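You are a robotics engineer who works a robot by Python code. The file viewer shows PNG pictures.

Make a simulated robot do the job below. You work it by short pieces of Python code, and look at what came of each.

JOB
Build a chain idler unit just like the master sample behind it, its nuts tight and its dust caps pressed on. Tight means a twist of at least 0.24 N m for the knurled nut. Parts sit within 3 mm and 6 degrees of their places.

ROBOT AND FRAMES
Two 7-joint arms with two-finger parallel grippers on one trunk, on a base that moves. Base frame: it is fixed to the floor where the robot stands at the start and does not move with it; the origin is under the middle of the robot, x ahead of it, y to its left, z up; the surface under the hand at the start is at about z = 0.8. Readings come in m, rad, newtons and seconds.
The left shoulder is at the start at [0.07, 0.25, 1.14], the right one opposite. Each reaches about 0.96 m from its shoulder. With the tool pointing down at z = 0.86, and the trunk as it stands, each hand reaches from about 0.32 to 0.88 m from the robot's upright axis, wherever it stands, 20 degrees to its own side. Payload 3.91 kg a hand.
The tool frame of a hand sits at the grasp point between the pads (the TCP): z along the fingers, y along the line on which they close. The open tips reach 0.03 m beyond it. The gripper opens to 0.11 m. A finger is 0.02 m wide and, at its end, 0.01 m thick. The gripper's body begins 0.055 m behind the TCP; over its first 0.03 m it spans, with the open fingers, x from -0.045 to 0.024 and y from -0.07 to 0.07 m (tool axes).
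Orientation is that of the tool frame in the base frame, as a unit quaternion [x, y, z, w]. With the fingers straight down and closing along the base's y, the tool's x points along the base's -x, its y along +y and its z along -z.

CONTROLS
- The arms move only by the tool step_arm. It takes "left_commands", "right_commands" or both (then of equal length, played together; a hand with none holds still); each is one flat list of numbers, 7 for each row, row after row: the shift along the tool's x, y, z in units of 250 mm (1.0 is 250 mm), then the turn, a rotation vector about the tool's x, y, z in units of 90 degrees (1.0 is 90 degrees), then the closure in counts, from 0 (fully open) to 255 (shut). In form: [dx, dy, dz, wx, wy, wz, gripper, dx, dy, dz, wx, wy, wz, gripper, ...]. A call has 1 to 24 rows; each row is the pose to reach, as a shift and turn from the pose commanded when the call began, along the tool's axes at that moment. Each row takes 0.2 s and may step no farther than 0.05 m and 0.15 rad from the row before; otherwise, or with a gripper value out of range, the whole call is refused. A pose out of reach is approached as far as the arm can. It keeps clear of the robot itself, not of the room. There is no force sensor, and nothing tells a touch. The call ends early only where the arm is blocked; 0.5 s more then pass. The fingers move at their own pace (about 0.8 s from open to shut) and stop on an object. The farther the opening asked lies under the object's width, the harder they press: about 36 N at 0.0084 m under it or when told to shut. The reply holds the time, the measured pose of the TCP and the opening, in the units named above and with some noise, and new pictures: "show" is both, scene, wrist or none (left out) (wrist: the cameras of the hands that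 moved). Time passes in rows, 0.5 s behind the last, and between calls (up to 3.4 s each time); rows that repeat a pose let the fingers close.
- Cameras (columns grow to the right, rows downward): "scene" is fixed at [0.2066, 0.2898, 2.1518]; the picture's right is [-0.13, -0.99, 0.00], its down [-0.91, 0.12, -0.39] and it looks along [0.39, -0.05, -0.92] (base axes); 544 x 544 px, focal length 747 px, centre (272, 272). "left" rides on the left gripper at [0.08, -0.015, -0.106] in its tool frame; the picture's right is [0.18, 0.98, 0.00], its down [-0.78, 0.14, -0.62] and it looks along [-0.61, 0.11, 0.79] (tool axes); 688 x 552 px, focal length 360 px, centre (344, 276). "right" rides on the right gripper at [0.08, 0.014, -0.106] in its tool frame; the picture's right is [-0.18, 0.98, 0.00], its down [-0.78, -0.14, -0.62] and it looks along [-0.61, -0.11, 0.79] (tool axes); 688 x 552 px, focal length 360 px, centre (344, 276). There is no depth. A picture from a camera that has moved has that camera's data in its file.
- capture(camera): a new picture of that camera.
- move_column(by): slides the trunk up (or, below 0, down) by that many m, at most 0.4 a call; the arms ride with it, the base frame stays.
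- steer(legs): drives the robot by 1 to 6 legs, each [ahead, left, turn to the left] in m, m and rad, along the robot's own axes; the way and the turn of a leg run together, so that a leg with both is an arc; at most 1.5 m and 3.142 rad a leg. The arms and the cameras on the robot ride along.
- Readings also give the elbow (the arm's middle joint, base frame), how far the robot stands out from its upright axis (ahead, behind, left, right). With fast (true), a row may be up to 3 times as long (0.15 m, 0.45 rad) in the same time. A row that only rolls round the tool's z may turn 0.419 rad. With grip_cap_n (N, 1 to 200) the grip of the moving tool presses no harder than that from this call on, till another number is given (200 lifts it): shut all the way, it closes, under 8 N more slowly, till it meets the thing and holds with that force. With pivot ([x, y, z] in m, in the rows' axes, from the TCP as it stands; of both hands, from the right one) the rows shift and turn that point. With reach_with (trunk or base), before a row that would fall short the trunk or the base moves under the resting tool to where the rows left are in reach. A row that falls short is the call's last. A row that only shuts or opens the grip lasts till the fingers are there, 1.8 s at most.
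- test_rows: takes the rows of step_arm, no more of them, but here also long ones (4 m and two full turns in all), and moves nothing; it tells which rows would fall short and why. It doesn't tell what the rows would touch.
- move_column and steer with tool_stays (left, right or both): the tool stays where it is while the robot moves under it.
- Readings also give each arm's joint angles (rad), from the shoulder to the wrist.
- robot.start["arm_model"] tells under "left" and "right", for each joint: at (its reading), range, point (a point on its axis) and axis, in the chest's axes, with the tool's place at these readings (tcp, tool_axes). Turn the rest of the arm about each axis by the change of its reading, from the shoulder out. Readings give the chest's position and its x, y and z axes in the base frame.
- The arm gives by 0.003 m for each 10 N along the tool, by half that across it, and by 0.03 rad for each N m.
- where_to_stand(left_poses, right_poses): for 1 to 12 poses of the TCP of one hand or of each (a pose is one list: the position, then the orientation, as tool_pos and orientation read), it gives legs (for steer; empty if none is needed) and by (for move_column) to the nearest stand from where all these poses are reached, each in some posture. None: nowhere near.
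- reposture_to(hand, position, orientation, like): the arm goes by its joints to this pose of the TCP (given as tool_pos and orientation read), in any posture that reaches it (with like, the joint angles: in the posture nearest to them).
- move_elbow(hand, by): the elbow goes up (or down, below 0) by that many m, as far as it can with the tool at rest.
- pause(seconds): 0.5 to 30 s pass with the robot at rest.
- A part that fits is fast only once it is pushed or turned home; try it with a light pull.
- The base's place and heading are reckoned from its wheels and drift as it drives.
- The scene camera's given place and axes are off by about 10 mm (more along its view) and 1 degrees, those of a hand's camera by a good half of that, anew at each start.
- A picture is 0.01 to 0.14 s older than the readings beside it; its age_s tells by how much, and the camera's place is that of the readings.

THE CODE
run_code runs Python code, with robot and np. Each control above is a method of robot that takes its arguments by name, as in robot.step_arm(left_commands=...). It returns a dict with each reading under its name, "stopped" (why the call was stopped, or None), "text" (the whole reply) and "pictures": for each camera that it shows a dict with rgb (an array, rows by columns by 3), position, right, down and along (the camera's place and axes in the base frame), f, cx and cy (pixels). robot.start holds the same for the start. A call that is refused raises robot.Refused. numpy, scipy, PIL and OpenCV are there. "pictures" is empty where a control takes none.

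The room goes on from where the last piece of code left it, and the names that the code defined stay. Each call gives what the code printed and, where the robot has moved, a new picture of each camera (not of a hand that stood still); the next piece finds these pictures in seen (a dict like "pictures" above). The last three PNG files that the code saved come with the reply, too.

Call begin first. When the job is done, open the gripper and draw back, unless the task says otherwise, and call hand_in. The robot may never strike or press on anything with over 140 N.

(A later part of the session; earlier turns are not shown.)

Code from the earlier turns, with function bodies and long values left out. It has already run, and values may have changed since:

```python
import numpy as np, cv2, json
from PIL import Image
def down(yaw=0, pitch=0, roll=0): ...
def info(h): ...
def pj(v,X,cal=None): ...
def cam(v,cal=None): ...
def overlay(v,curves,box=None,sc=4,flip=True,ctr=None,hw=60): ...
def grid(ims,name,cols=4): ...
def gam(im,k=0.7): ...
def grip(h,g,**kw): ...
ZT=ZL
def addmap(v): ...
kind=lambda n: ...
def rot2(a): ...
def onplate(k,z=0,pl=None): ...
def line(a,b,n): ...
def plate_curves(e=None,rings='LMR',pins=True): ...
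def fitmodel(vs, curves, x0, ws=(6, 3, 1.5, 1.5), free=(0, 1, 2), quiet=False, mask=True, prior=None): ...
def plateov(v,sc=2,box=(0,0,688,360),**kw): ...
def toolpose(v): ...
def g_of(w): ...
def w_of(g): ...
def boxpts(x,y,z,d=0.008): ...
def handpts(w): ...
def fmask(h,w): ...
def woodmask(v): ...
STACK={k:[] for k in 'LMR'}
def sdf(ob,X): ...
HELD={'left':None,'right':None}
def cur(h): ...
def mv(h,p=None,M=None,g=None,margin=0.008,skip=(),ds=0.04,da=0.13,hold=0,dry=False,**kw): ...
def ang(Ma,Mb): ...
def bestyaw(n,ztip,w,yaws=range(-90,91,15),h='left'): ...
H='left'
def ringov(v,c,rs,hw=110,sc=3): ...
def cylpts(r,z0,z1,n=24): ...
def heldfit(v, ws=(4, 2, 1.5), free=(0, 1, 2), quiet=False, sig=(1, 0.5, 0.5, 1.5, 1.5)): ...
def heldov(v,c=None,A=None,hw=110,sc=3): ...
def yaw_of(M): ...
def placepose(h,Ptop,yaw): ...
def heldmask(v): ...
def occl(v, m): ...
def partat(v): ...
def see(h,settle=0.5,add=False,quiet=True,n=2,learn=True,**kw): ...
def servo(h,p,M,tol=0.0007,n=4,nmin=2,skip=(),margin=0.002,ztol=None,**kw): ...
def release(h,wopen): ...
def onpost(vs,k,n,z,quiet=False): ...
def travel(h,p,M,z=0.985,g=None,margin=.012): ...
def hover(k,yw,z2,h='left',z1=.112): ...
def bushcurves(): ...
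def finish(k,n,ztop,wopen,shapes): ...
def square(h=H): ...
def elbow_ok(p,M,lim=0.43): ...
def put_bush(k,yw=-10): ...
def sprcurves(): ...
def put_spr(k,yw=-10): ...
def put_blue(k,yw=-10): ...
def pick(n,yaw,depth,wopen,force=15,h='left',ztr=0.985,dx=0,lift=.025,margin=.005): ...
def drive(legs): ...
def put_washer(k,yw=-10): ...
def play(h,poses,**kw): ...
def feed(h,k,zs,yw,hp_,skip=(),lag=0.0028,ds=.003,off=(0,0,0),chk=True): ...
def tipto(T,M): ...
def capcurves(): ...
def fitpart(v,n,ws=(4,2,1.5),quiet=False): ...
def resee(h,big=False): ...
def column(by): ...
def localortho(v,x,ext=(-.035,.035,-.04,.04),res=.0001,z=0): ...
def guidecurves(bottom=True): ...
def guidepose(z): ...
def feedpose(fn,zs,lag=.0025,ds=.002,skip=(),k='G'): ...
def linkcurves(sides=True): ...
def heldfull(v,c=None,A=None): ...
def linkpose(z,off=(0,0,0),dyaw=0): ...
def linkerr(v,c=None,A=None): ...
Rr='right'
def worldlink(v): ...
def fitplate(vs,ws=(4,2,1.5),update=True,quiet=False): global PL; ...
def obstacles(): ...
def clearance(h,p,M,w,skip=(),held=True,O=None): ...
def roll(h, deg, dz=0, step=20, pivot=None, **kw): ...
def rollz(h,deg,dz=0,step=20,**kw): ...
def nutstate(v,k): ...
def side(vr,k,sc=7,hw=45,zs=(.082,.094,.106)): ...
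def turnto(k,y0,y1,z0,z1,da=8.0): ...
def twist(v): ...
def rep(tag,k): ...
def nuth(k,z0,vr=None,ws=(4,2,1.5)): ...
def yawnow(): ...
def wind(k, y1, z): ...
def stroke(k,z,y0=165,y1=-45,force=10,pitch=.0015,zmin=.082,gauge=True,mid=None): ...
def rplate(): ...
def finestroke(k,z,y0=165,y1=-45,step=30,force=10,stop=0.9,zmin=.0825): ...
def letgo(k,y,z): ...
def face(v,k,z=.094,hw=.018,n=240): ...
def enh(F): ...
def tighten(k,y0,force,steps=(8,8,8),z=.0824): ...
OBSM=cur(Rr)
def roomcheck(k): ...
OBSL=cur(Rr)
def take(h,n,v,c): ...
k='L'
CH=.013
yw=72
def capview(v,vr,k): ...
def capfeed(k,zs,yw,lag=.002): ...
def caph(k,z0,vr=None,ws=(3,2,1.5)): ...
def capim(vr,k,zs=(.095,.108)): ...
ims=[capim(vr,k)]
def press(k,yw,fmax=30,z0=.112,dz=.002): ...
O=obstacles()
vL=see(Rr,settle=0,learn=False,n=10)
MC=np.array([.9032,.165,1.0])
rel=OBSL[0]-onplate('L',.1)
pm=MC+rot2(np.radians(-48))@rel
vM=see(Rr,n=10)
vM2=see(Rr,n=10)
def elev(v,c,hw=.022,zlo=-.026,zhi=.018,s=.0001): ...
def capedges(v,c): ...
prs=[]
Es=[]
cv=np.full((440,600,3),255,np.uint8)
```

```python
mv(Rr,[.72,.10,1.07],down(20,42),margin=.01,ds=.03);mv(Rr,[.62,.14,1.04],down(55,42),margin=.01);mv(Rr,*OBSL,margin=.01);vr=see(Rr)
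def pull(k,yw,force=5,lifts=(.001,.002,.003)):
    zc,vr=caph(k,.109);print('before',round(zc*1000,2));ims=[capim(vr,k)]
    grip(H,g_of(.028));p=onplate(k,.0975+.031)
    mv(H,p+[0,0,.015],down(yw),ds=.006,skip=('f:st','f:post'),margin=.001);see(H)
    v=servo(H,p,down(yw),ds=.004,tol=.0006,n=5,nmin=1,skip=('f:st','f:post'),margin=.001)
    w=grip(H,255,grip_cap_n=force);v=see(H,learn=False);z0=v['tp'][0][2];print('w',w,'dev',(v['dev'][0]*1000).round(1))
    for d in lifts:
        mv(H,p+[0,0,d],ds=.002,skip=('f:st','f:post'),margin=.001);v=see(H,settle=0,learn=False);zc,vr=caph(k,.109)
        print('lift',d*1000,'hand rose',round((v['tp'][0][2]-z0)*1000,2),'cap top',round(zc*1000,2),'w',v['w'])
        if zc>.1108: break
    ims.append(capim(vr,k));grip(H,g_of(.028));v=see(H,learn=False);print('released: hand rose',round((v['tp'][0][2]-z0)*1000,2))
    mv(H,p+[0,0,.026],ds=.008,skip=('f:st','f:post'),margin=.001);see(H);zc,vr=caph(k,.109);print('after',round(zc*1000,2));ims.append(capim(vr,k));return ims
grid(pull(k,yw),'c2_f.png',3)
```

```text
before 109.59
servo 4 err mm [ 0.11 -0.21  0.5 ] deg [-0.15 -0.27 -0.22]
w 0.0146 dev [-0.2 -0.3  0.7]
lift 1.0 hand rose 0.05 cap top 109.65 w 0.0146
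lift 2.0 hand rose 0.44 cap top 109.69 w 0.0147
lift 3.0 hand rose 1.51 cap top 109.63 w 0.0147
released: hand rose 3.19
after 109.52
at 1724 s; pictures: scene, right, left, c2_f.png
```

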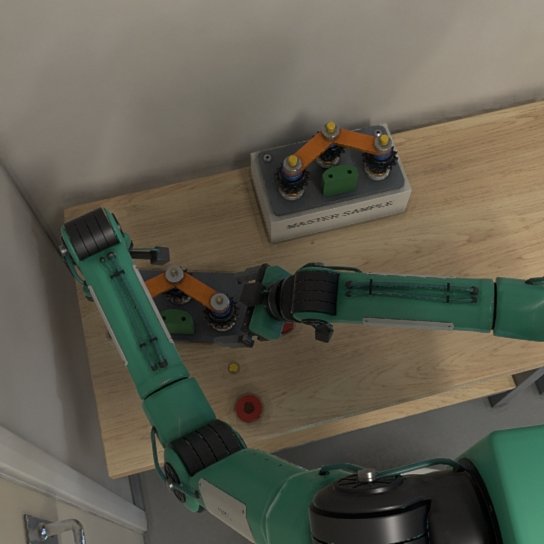

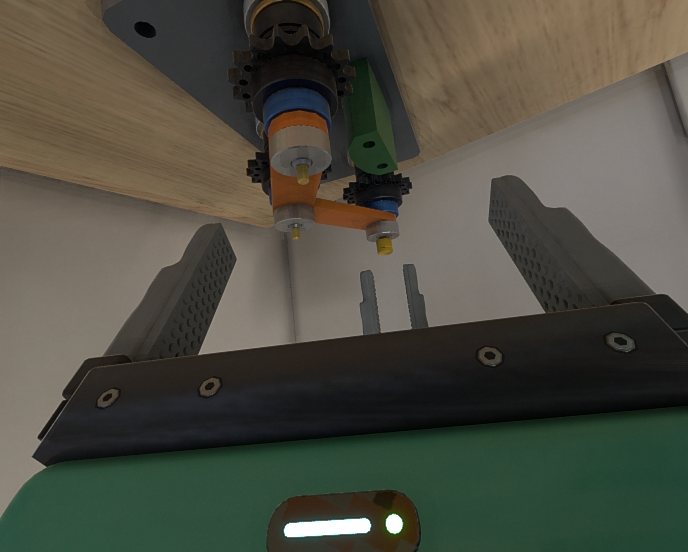

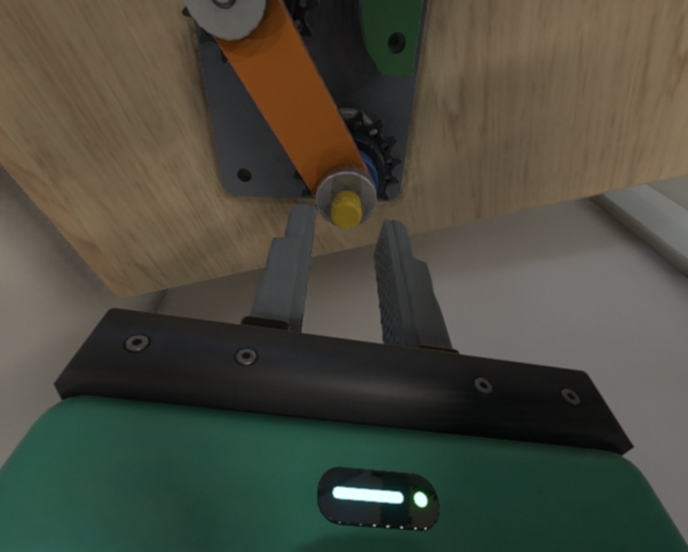

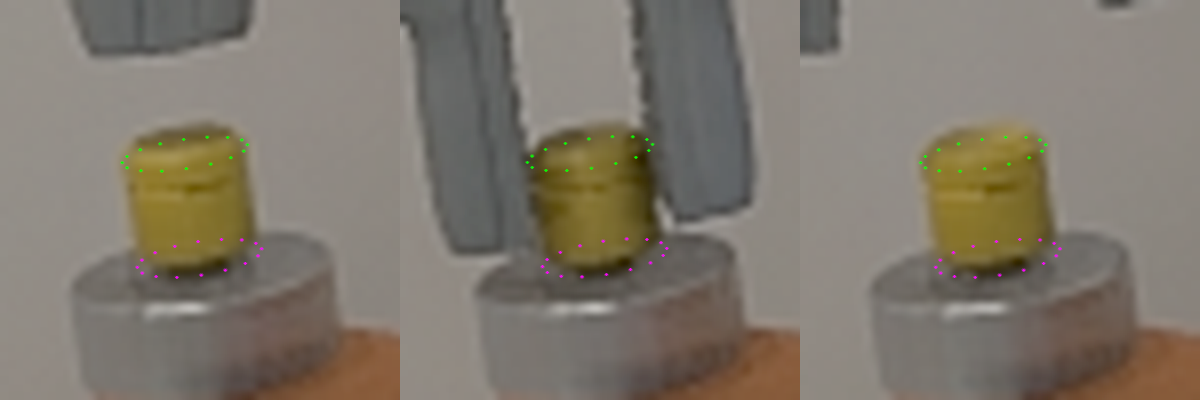

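```python
grip(H,255,grip_cap_n=20)
v=servo(H,onplate(k,.114+.031),down(yw),ds=.004,tol=.0007,skip=('f:st','f:post'))
grid(press(k,yw,fmax=48,z0=.110,dz=.003),'c2_g.png',2)
```

```text
servo 3 err mm [-0.06 -0.43  1.02] deg [-0.16 -0.08  0.26]
cmd 110.0 tip at 110.26 xy [ 0.1 -0.7] F~ 1 w 0.0
cmd 107.0 tip at 110.23 xy [ 0.2 -0.8] F~ 11 w 0.0
cmd 104.0 tip at 110.18 xy [ 0.7 -0.9] F~ 21 w 0.0
cmd 101.0 tip at 110.11 xy [ 0.9 -1.1] F~ 30 w 0.0
cmd 98.0 tip at 110.07 xy [ 1.1 -1.2] F~ 40 w 0.0
cmd 95.0 tip at 110.03 xy [ 1.4 -1.5] F~ 50 w 0.0
cap top 109.64
at 1740 s; pictures: scene, left, c2_g.png
```

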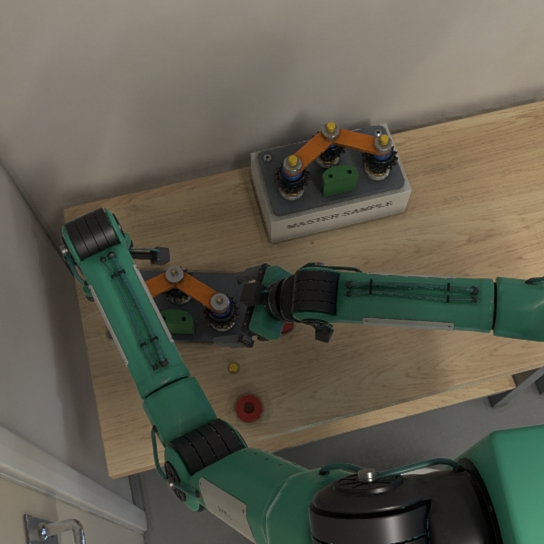

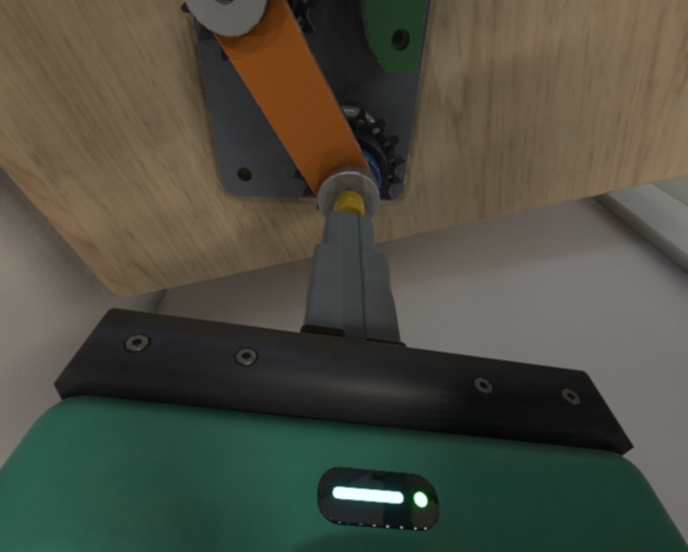

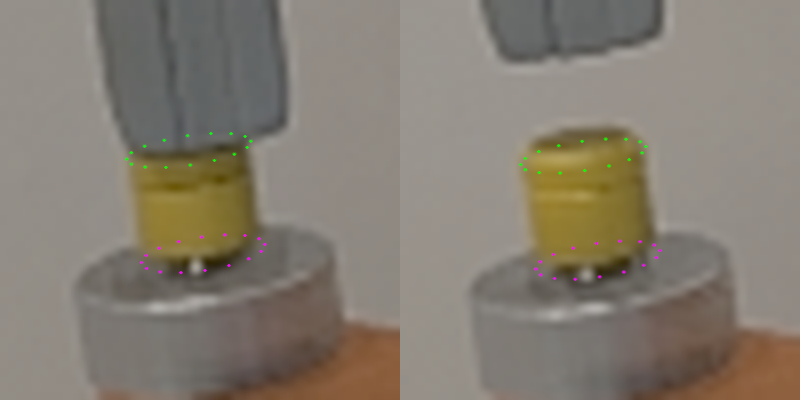

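```python
mv(H,cur(H)[0]+[0,0,.03],skip=('f:st','f:post'),margin=.001,ds=.015)
mv(Rr,[.58,.06,1.0],down(62,42),margin=.01)
ims=pick('cap3',0,.0112,.028,force=5,ztr=.99);square();grid(ims,'c3_a.png',2)
```

```text
clear [(0.0282, 'b:stlinkR'), (0.031, 'b:stRteeth'), (0.0313, 'b:stRhub')]
fit [0.5943 0.313 ] 0.0 0.81029 moved mm [0.31 0.13] deg 0.0 px 0.13 {0: (26, 0.0), 1: (24, -0.0)}
servo 6 err mm [-0.21  0.32 -0.14] deg [ 0.03 -0.22 -0.24]
fit [0.5949 0.3136] 0.0 0.81029 moved mm [0.52 0.61] deg 0.0 px 0.13 {0: (9, -0.1), 1: (13, -0.1)}
w 0.0142 0.0142 in tool [-0.36  0.2  18.54] tilt [ 0.08 -0.21]
held shift mm [ 0.   -0.33  1.4 ] tilt [0. 0. 0.] n [9, 14] res 0.55 c [-0.36 -0.13 19.94]
Traceback (most recent call last):
  File "code134", line 3, in <module>
    ims=pick('cap3',0,.0112,.028,force=5,ztr=.99);square();grid(ims,'c3_a.png',2)
  File "code58", line 16, in pick
    if np.linalg.norm(c2-HELD[h]['c'])>.0012 or abs(v2['w']-v1['w'])>.0006: raise RuntimeError('creeps %s %s'%(v1['w'],v2['w']))
                                                                            ^^^^^^^^^^^^^^^^^^^^^^^^^^^^^^^^^^^^^^^^^^^^^^^^^^^^
RuntimeError: creeps 0.0142 0.0142
at 1763 s; pictures: scene, right, left
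```

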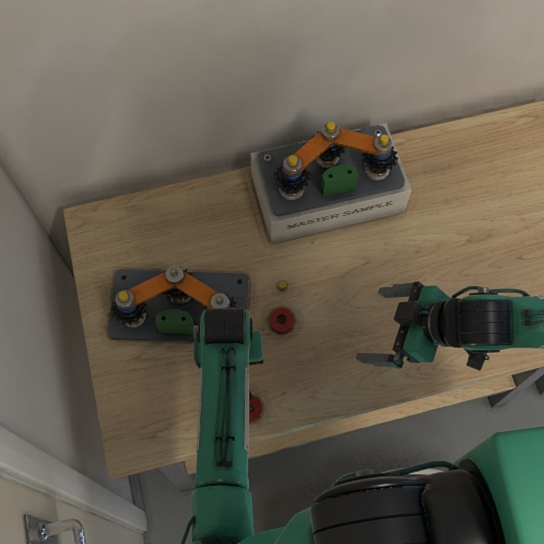

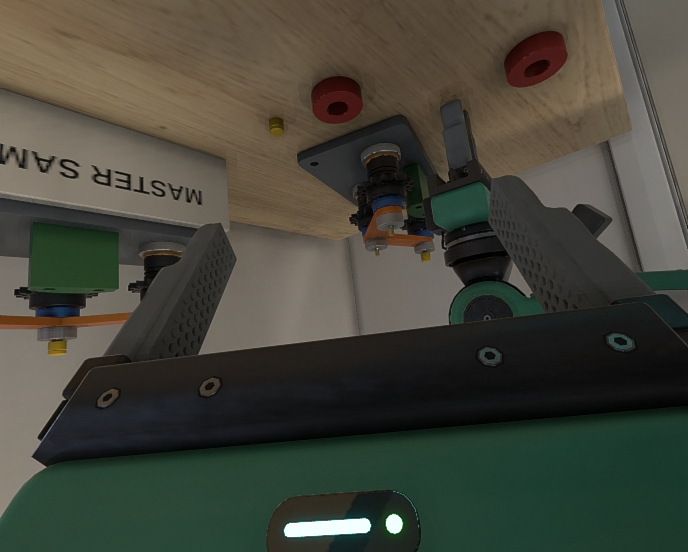

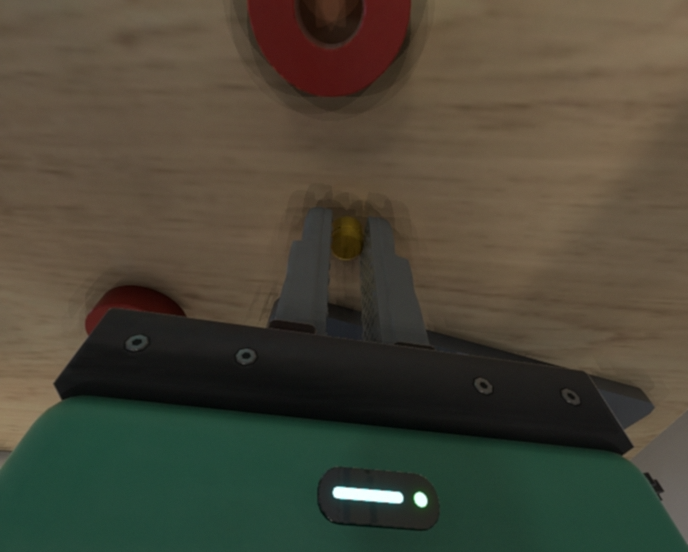

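```python
v=see(H,n=6);heldfit(v,free=(1,2),sig=(1,1,3,1,1));v1=HELD[H]['v1']
def crop(v): return gam(np.array(Image.fromarray(v['rgb']).crop((306,198,386,278)).resize((640,640),Image.LANCZOS))[::-1,::-1],.55)
grid([crop(v1),crop(v),heldov(v,hw=40,sc=8)],'c3_b.png',3)
```

```text
held shift mm [ 0.   -0.31  1.44] tilt [0. 0. 0.] n [9, 14] res 0.58 c [-0.36 -0.11 19.98]
at 1763 s; pictures: scene, c3_b.png
```

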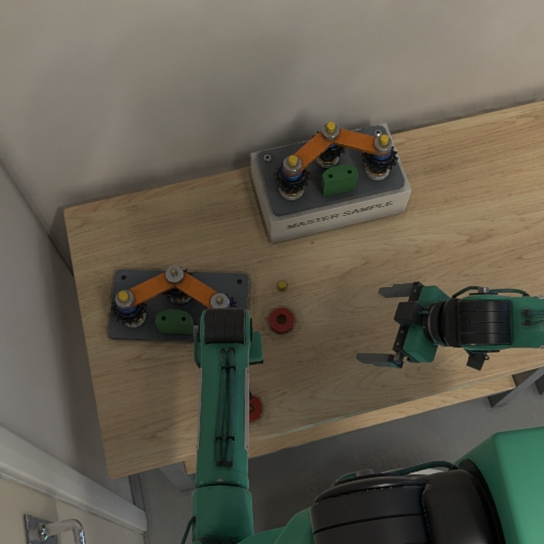

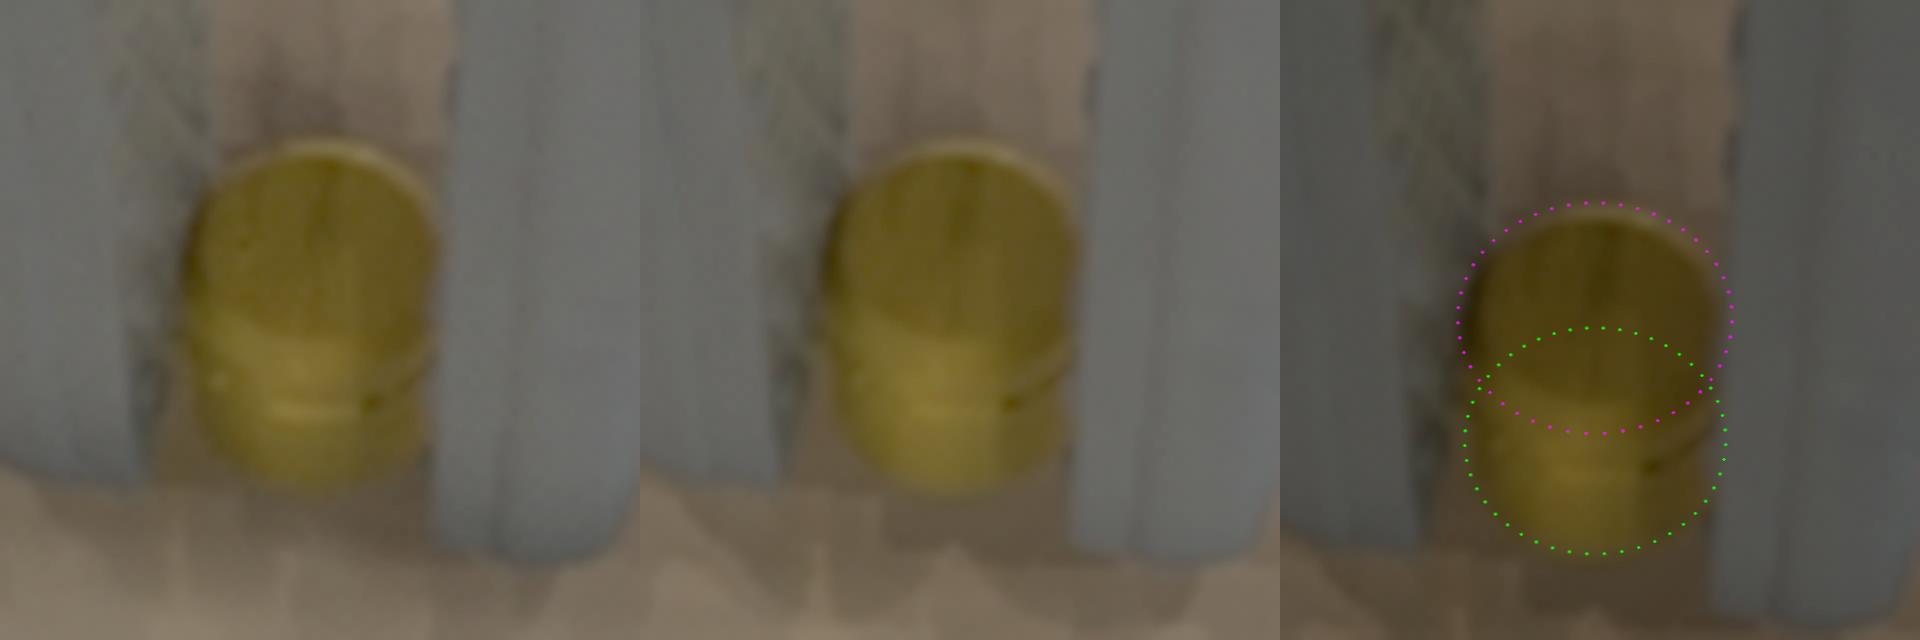

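```python
square();k='M';yw=55
mv(H,cur(H)[0]+[0,0,.025],skip=('table','h:'),margin=.001,ds=.012)
mv(H,np.r_[cur(H)[0][:2],.985],skip=('table',),margin=.004,ds=.02)
p,M=placepose(H,onplate(k,.135+CH),yw);mv(H,p,M,ds=.025,da=.1);v=see(H);fitplate([v]);heldfit(v)
mv(Rr,*OBSM,margin=.01);vr=see(Rr)
p,M=placepose(H,onplate(k,.108+CH),yw);v=servo(H,p,M,ds=.008,tol=.0006,skip=('h:post',));vr=see(Rr,settle=0,n=4);fitplate([v,vr]);heldfit(v)
print('part at',((partat(v)-onplate(k))*1000).round(2));grid(capview(v,vr,k),'c3_c.png',2)
```

```text
fit [0.7802 0.3945] -9.29 0.8092 moved mm [0.33 0.02] deg 0.11 px 0.12 {0: (26, -0.0), 1: (20, -0.0), 4: (7, 0.0)}
held shift mm [ 0.17  0.01 -0.14] tilt [0. 0. 0.] n [9, 13] res 0.22 c [-0.19  0.21 18.4 ]
servo 3 err mm [ 0.24  0.33 -0.03] deg [-0.23 -0.07  0.11]
fit [0.7801 0.3946] -9.32 0.8092 moved mm [-0.09  0.12] deg -0.03 px 0.29 {0: (64, 0.3), 1: (19, 0.2), 2: (5, 0.2), 4: (24, 0.2), 5: (24, -0.4)}
held shift mm [ 0.26 -0.08  0.17] tilt [0. 0. 0.] n [9, 13] res 0.26 c [-0.1   0.12 18.71]
part at [  0.35   0.12 120.97]
at 1776 s; pictures: scene, right, left, c3_c.png
```

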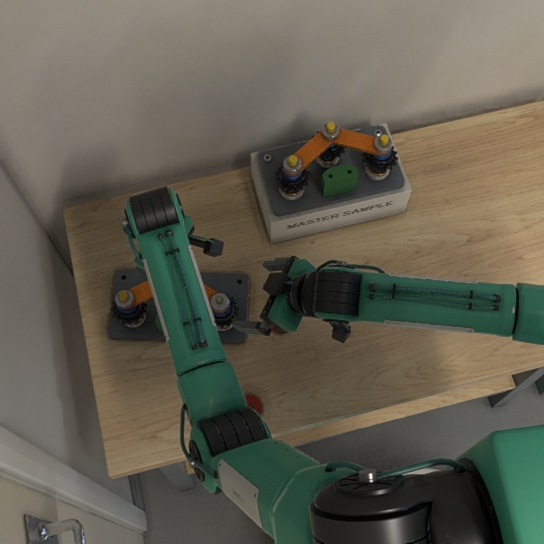

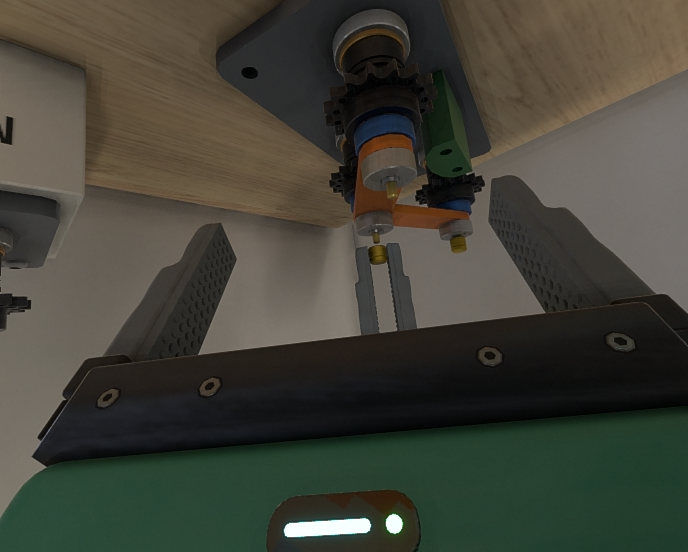

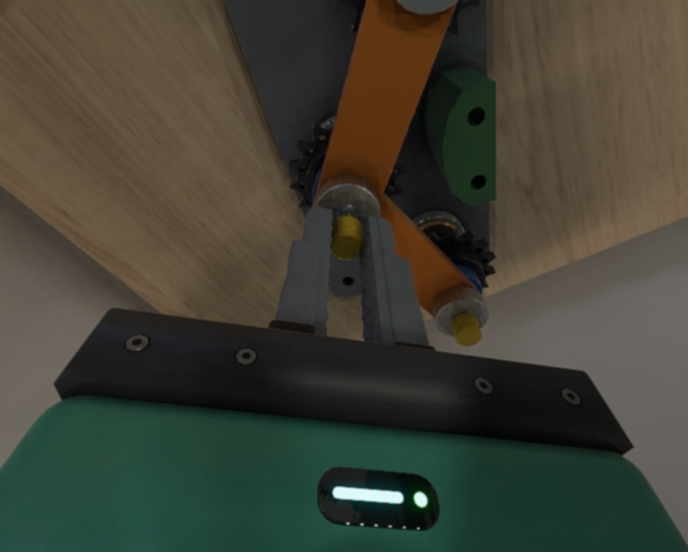

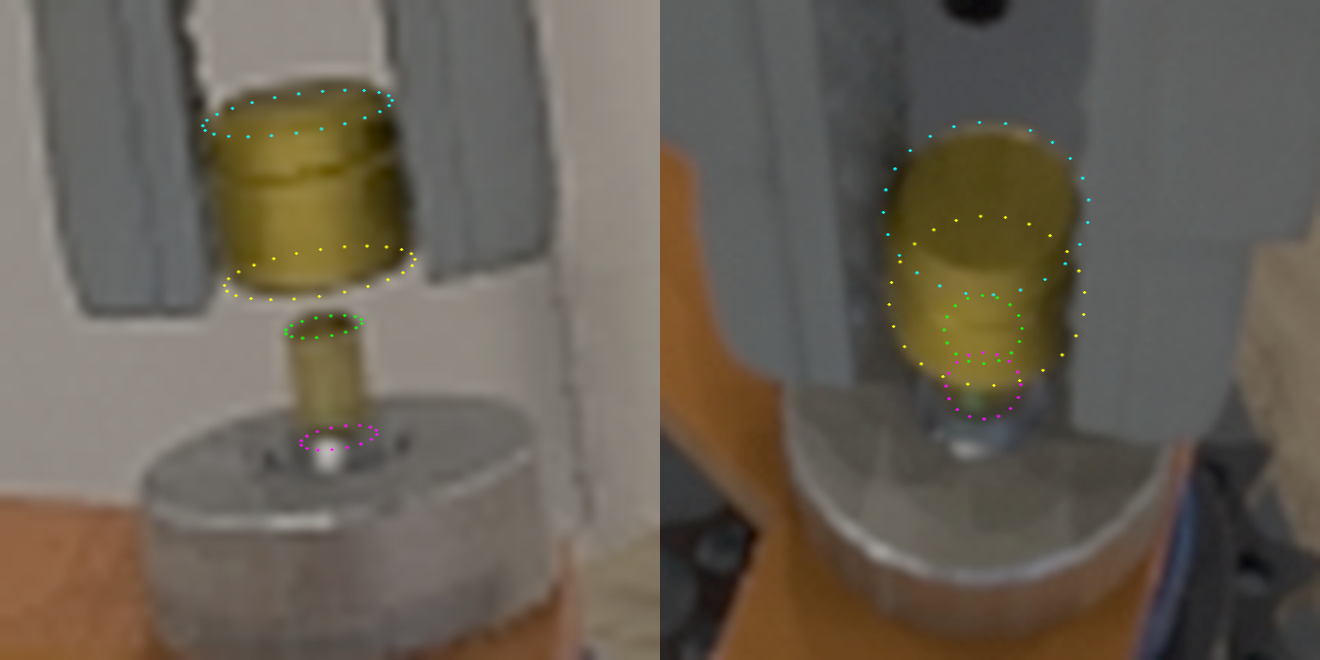

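```python
p,M=placepose(H,onplate(k,.1055+CH),yw);v=servo(H,p,M,ds=.003,tol=.0004,n=7,skip=('h:post','f:post'))
ims=capfeed(k,(.1035,.1015,.0995,.0975,.096,.095),yw);grid(ims,'c3_d.png',3)
```

```text
servo 3 err mm [-0.16 -0.07 -0.5 ] deg [ 0.15 -0.02  0.11]
z 103.5 dev [-0.3 -0.7  0.6] [ 0.16 -0.03  0.12] slip [ 0.  -0.3  1.3] w 0.0142
z 101.5 dev [-0.7 -0.   0.3] [ 0.22 -0.16  0.12] slip [ 0.  -0.4  1.2] w 0.0142
z 99.5 dev [-0.5 -0.4  0.9] [ 0.24 -0.07  0.13] slip [ 0.  -0.5  0.9] w 0.0142
z 97.5 dev [-0.2 -0.2  0.6] [-0.25  0.22  0.13] slip [ 0.  -0.5  1.1] w 0.0142
z 96.0 dev [-0.1  0.   0.6] [-0.28  0.18  0.14] slip [ 0.  -0.1 -0.2] w 0.0142
z 95.0 dev [-0.2  0.2  0.6] [-0.3   0.17  0.13] slip [ 0.  -0.1 -0.2] w 0.0142
at 1785 s; pictures: scene, left, c3_d.png
```

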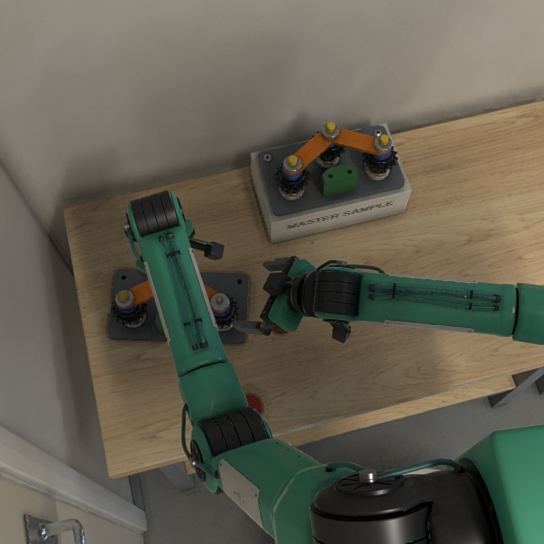

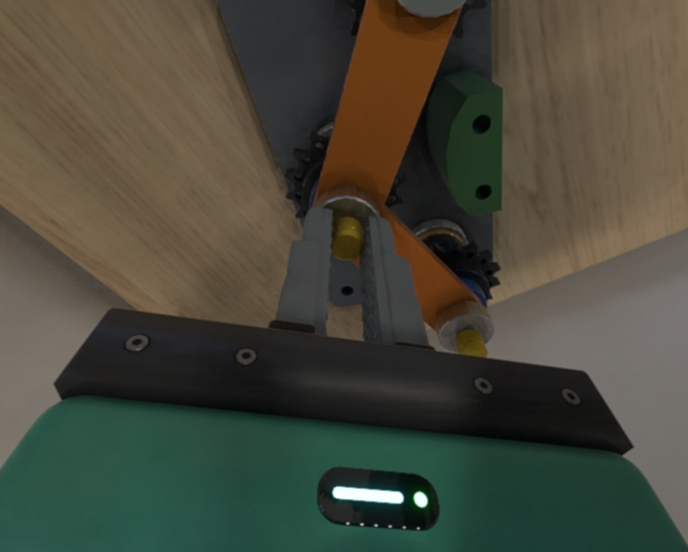

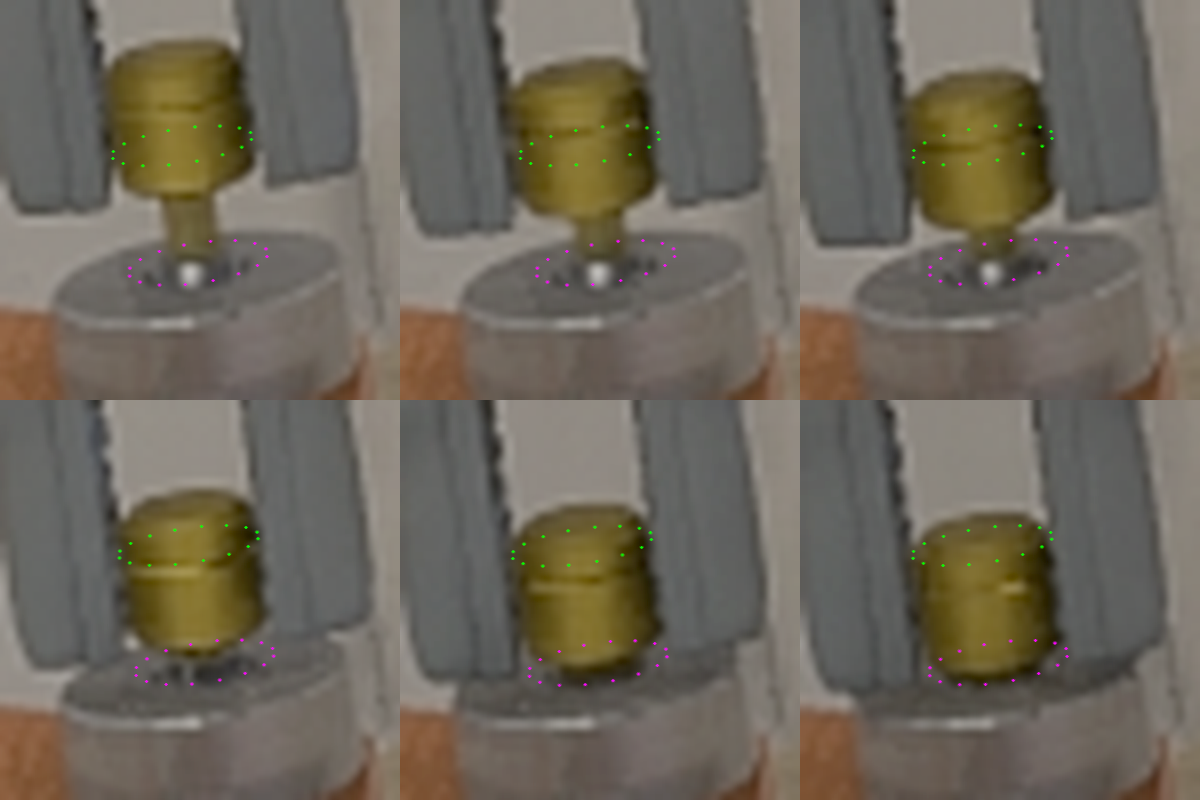

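```python
release(H,.028);zc,vr=caph(k,.109);print('cap top',zc);ims=[capim(vr,k)]
STACK[k].append(('cap',.0075,.095,.110))
mv(H,cur(H)[0]+[0,0,.025],skip=('f:st','f:post'),margin=.001,ds=.008)
grip(H,255,grip_cap_n=20)
v=servo(H,onplate(k,.114+.031),down(yw),ds=.004,tol=.0007,skip=('f:st','f:post'));zc,vr=caph(k,.109);print('cap top',zc,v['w']);ims.append(capim(vr,k))
ims+=press(k,yw,fmax=34,z0=.110);grid(ims,'c3_e.png',4)
```

```text
cap top 0.109515322370773
servo 4 err mm [-0.07 -0.48  0.24] deg [0.03 0.07 0.13]
cap top 0.10927742190924294 0.0
cmd 110.0 tip at 110.61 xy [-0.2 -0.8] F~ 2 w 0.0
cmd 108.0 tip at 110.1 xy [ 0.3 -0.6] F~ 7 w 0.0
cmd 106.0 tip at 110.06 xy [ 0.4 -0.8] F~ 14 w 0.0
cmd 104.0 tip at 110.03 xy [ 0.4 -1. ] F~ 20 w 0.0
cmd 102.0 tip at 110.0 xy [ 0.5 -1.2] F~ 27 w 0.0
cmd 100.0 tip at 109.94 xy [ 0.7 -1.4] F~ 33 w 0.0
cmd 98.0 tip at 109.92 xy [ 0.8 -1.5] F~ 40 w 0.0
cap top 109.44
at 1802 s; pictures: scene, left, c3_e.png
```

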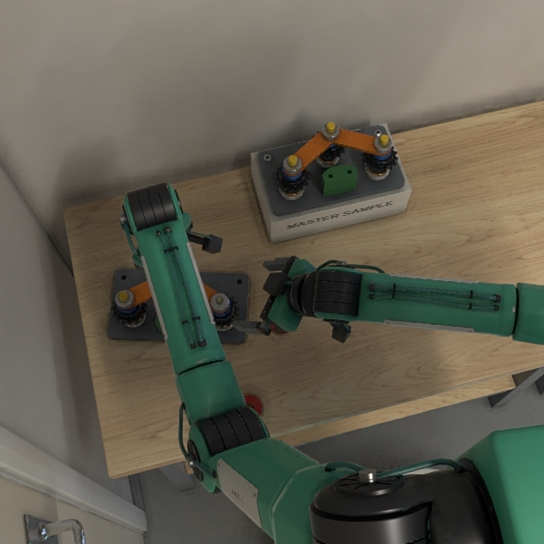

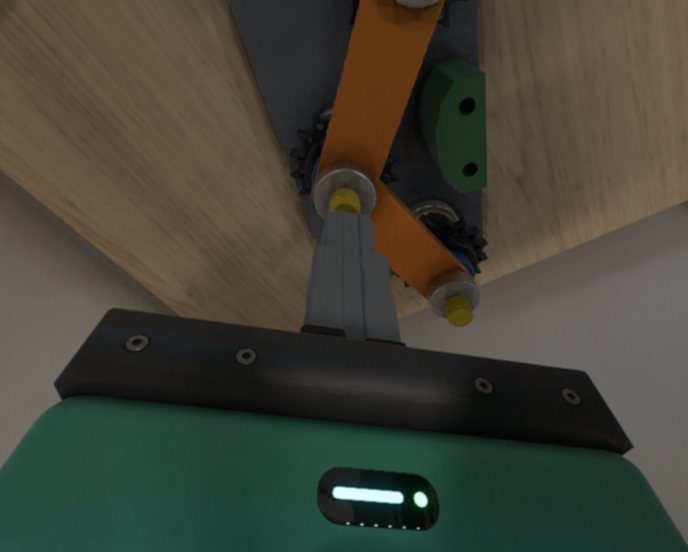

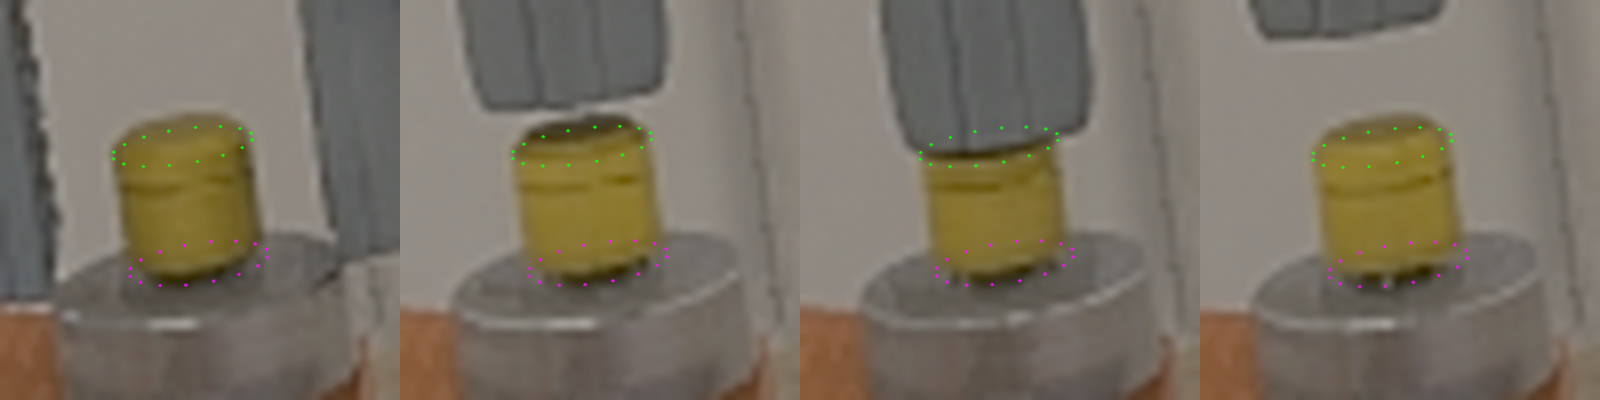

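```python
grid(pull(k,yw),'c3_f.png',3)
```

```text
before 109.44
servo 2 err mm [-0.49 -0.08  0.19] deg [-0.22 -0.24  0.12]
w 0.0145 dev [-0.1 -0.2  0.2]
lift 1.0 hand rose -0.01 cap top 109.53 w 0.0145
lift 2.0 hand rose 0.02 cap top 109.54 w 0.0145
lift 3.0 hand rose 0.09 cap top 109.52 w 0.0145
released: hand rose 1.61
after 109.51
at 1815 s; pictures: scene, left, c3_f.png
```

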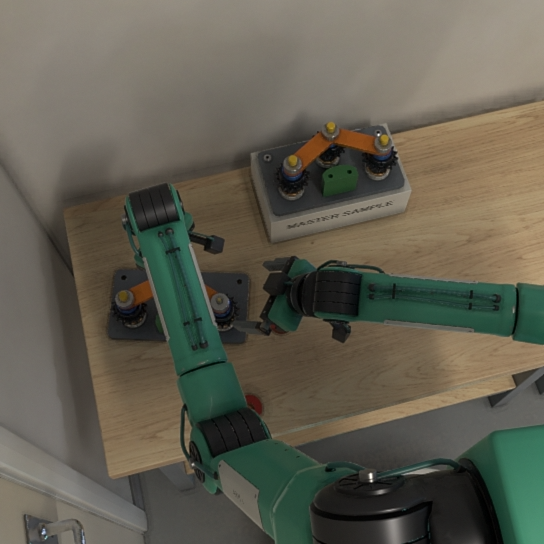

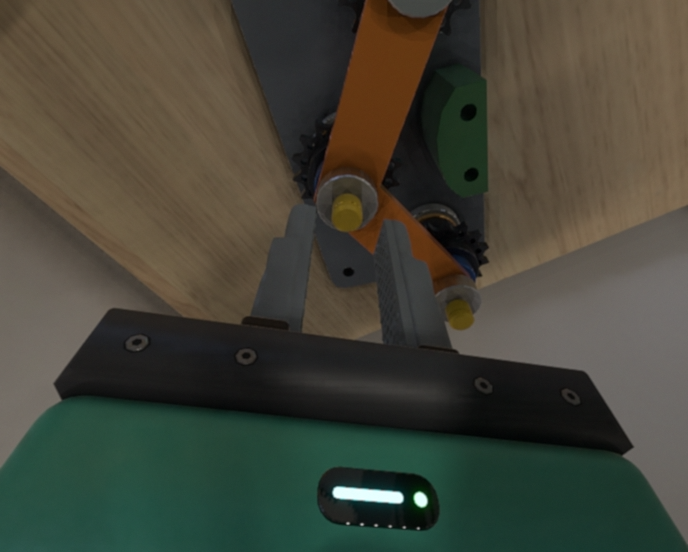

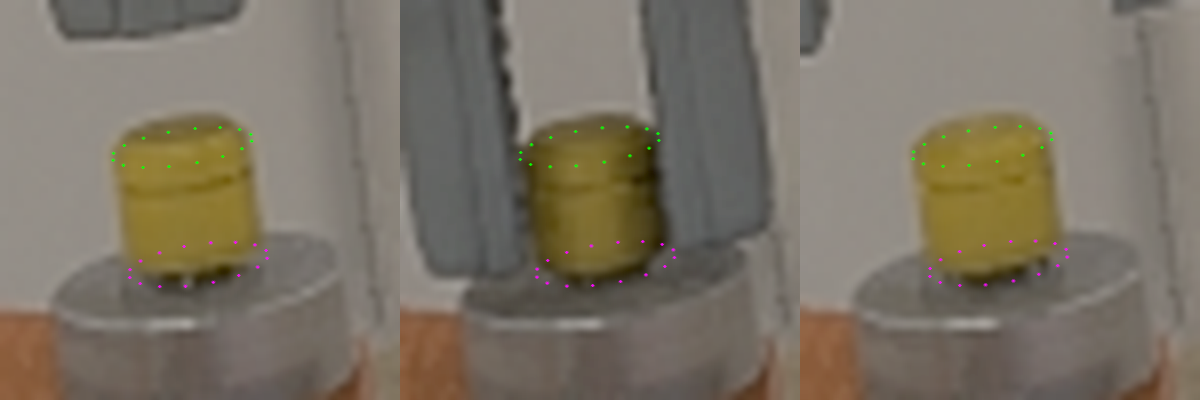

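```python
mv(H,cur(H)[0]+[0,0,.035],skip=('f:st','f:post'),margin=.001,ds=.015)
mv(Rr,[.58,.06,1.0],down(62,42),margin=.01);mv(Rr,[.54,-.12,1.03],down(45,35),margin=.01)
bestyaw('cap1',ZT+.0015,.028,yaws=range(-30,121,15))
```

```text
-30 [(0.0241, 'b:plinth'), (0.0305, 'b:stRnut'), (0.0307, 'f:red1')]
-15 [(0.0339, 'f:plate'), (0.0355, 'f:red1'), (0.0357, 'b:plinth')]
0 [(0.0282, 'b:stRnut'), (0.0318, 'b:stlinkR'), (0.0335, 'f:plate')]
15 [(0.03, 'f:red1'), (0.0333, 'f:plate'), (0.0338, 'b:stRnut')]
30 [(0.0188, 'b:plinth'), (0.0224, 'b:mplate'), (0.0232, 'f:red1')]
45 [(0.0082, 'b:plinth'), (0.0142, 'b:mplate'), (0.0174, 'f:red1')]
60 [(0.0031, 'b:plinth'), (0.0113, 'b:mplate'), (0.0148, 'f:red1')]
75 [(0.0092, 'b:plinth'), (0.0158, 'f:red1'), (0.0165, 'b:mplate')]
90 [(0.0149, 'b:plinth'), (0.0155, 'f:red1'), (0.0196, 'b:mplate')]
105 [(0.0131, 'b:plinth'), (0.0149, 'f:red1'), (0.0161, 'b:mplate')]
120 [(0.0127, 'b:plinth'), (0.0165, 'b:mplate'), (0.0179, 'f:red1')]
at 1820 s; pictures: scene, right, left
```

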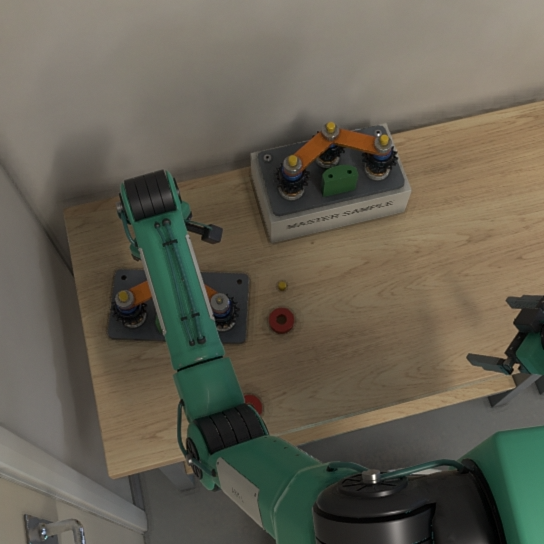

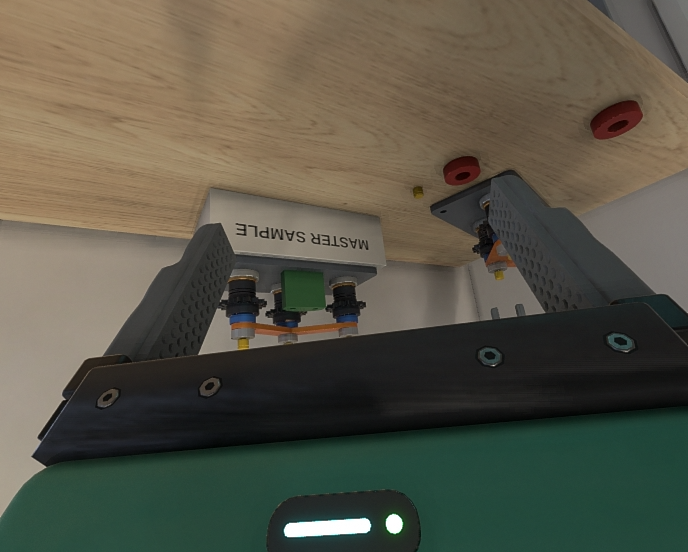

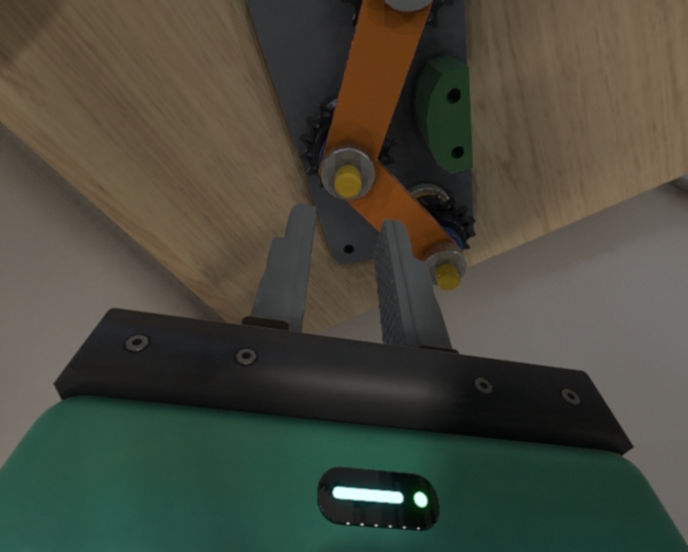

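```python
try:
    ims=pick('cap1',-10,.0112,.028,force=5,ztr=.99);square();grid(ims,'c1_a.png',2)
except RuntimeError as e:
    print(e)
    if HELD[H]: v=see(H,n=6);grid([crop(HELD[H]['v1']),crop(v),heldov(v,hw=40,sc=8)],'c1_a2.png',3)
```

```text
clear [(0.0326, 'b:stRnut'), (0.0347, 'f:plate'), (0.0369, 'f:red1')]
fit [0.7447 0.2032] 0.0 0.81029 moved mm [ 0.03 -0.09] deg 0.0 px 0.21 {0: (26, 0.2), 1: (23, 0.1)}
servo 6 err mm [ 0.11 -0.38 -0.76] deg [-0.06 -0.16  0.12]
fit [0.7448 0.2034] 0.0 0.81029 moved mm [0.09 0.28] deg 0.0 px 0.11 {1: (14, 0.1)}
w 0.015 0.015 in tool [ 0.41 -0.03 18.1 ] tilt [ 0.07 -0.01]
held shift mm [ 0.   -0.43  1.2 ] tilt [0. 0. 0.] n [10, 15] res 0.43 c [ 0.41 -0.46 19.3 ]
creeps 0.015 0.0151
at 1839 s; pictures: scene, left, c1_a2.png
```

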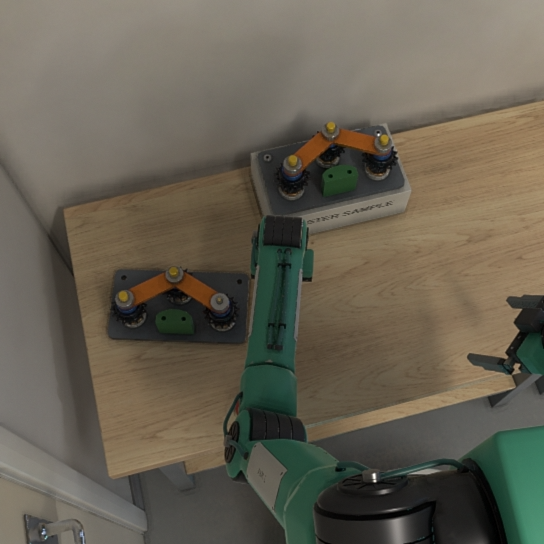

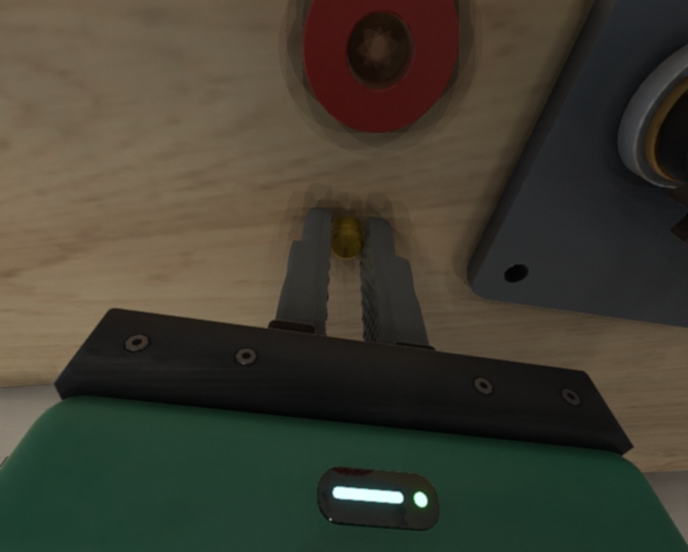

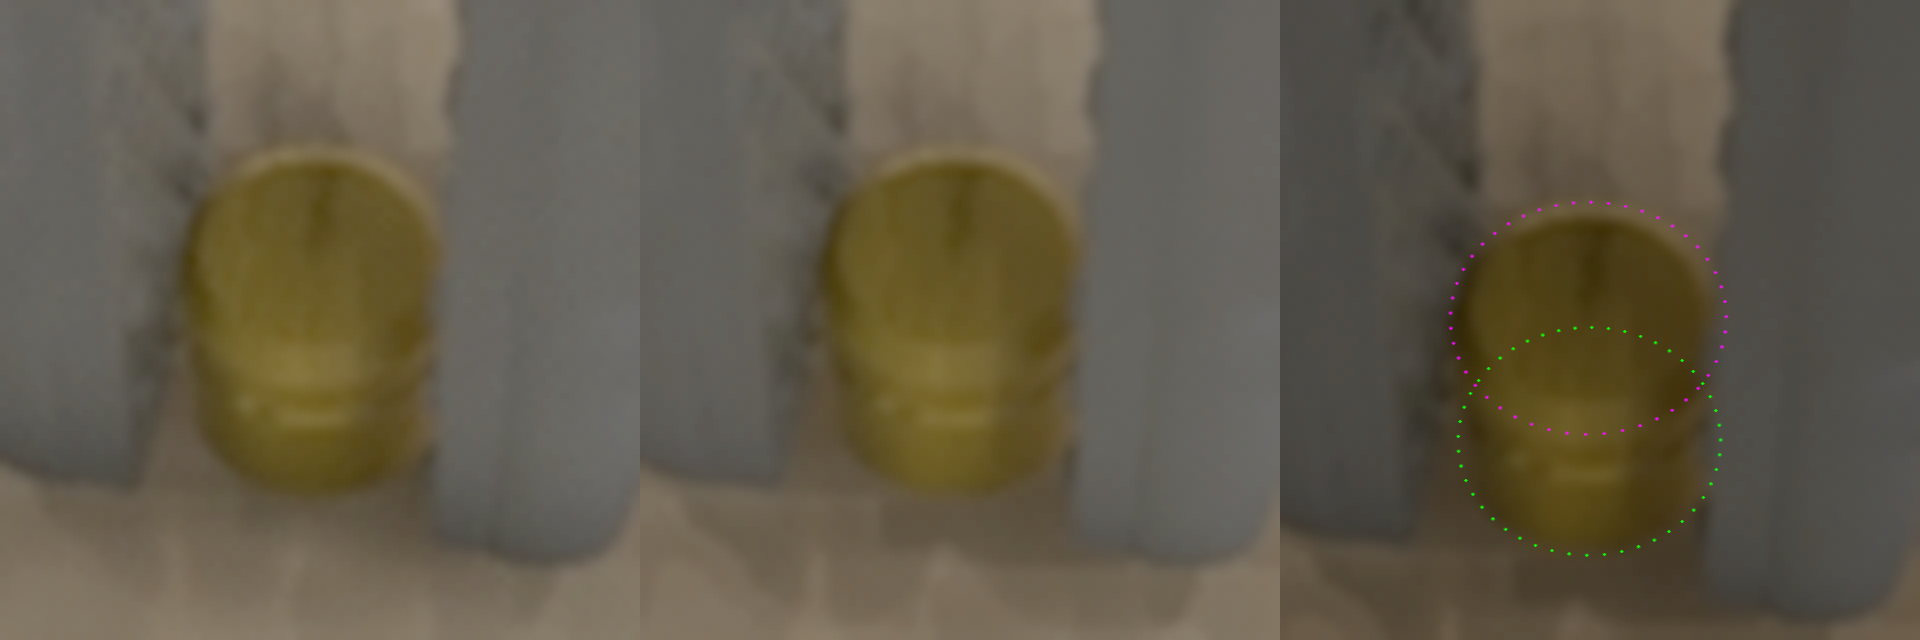

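```python
square();k='R';yw=60
mv(H,cur(H)[0]+[0,0,.025],skip=('table','h:'),margin=.001,ds=.012)
mv(H,np.r_[cur(H)[0][:2],.985],skip=('table',),margin=.004,ds=.02)
p,M=placepose(H,onplate(k,.135+CH),yw);mv(H,p,M,ds=.025,da=.1);v=see(H);fitplate([v]);heldfit(v)
mv(Rr,[.58,.06,1.0],down(62,42),margin=.01);mv(Rr,[.615,.195,.96],down(62,42),margin=.01);vr=see(Rr)
p,M=placepose(H,onplate(k,.108+CH),yw);v=servo(H,p,M,ds=.008,tol=.0006,skip=('h:post',));vr=see(Rr,settle=0,n=4);fitplate([v,vr]);heldfit(v)
print('part at',((partat(v)-onplate(k))*1000).round(2));grid(capview(v,vr,k),'c1_c.png',2)
```

```text
fit [0.78   0.3946] -9.4 0.8092 moved mm [-0.09 -0.01] deg -0.08 px 0.21 {0: (32, 0.0), 1: (35, -0.1), 5: (24, -0.3)}
held shift mm [ 0.03  0.23 -0.01] tilt [0. 0. 0.] n [9, 13] res 0.11 c [ 0.44  0.2  18.09]
servo 4 err mm [-0.19 -0.36  0.3 ] deg [-0.3   0.18 -0.05]
fit [0.7799 0.3947] -9.29 0.8092 moved mm [-0.14  0.04] deg 0.11 px 0.15 {0: (74, 0.1), 1: (30, 0.2), 2: (7, 0.1), 5: (48, -0.2)}
held shift mm [0.13 0.09 0.15] tilt [0. 0. 0.] n [9, 13] res 0.2 c [ 0.54  0.06 18.25]
part at [ -0.25  -0.33 121.31]
at 1855 s; pictures: scene, right, left, c1_c.png
```

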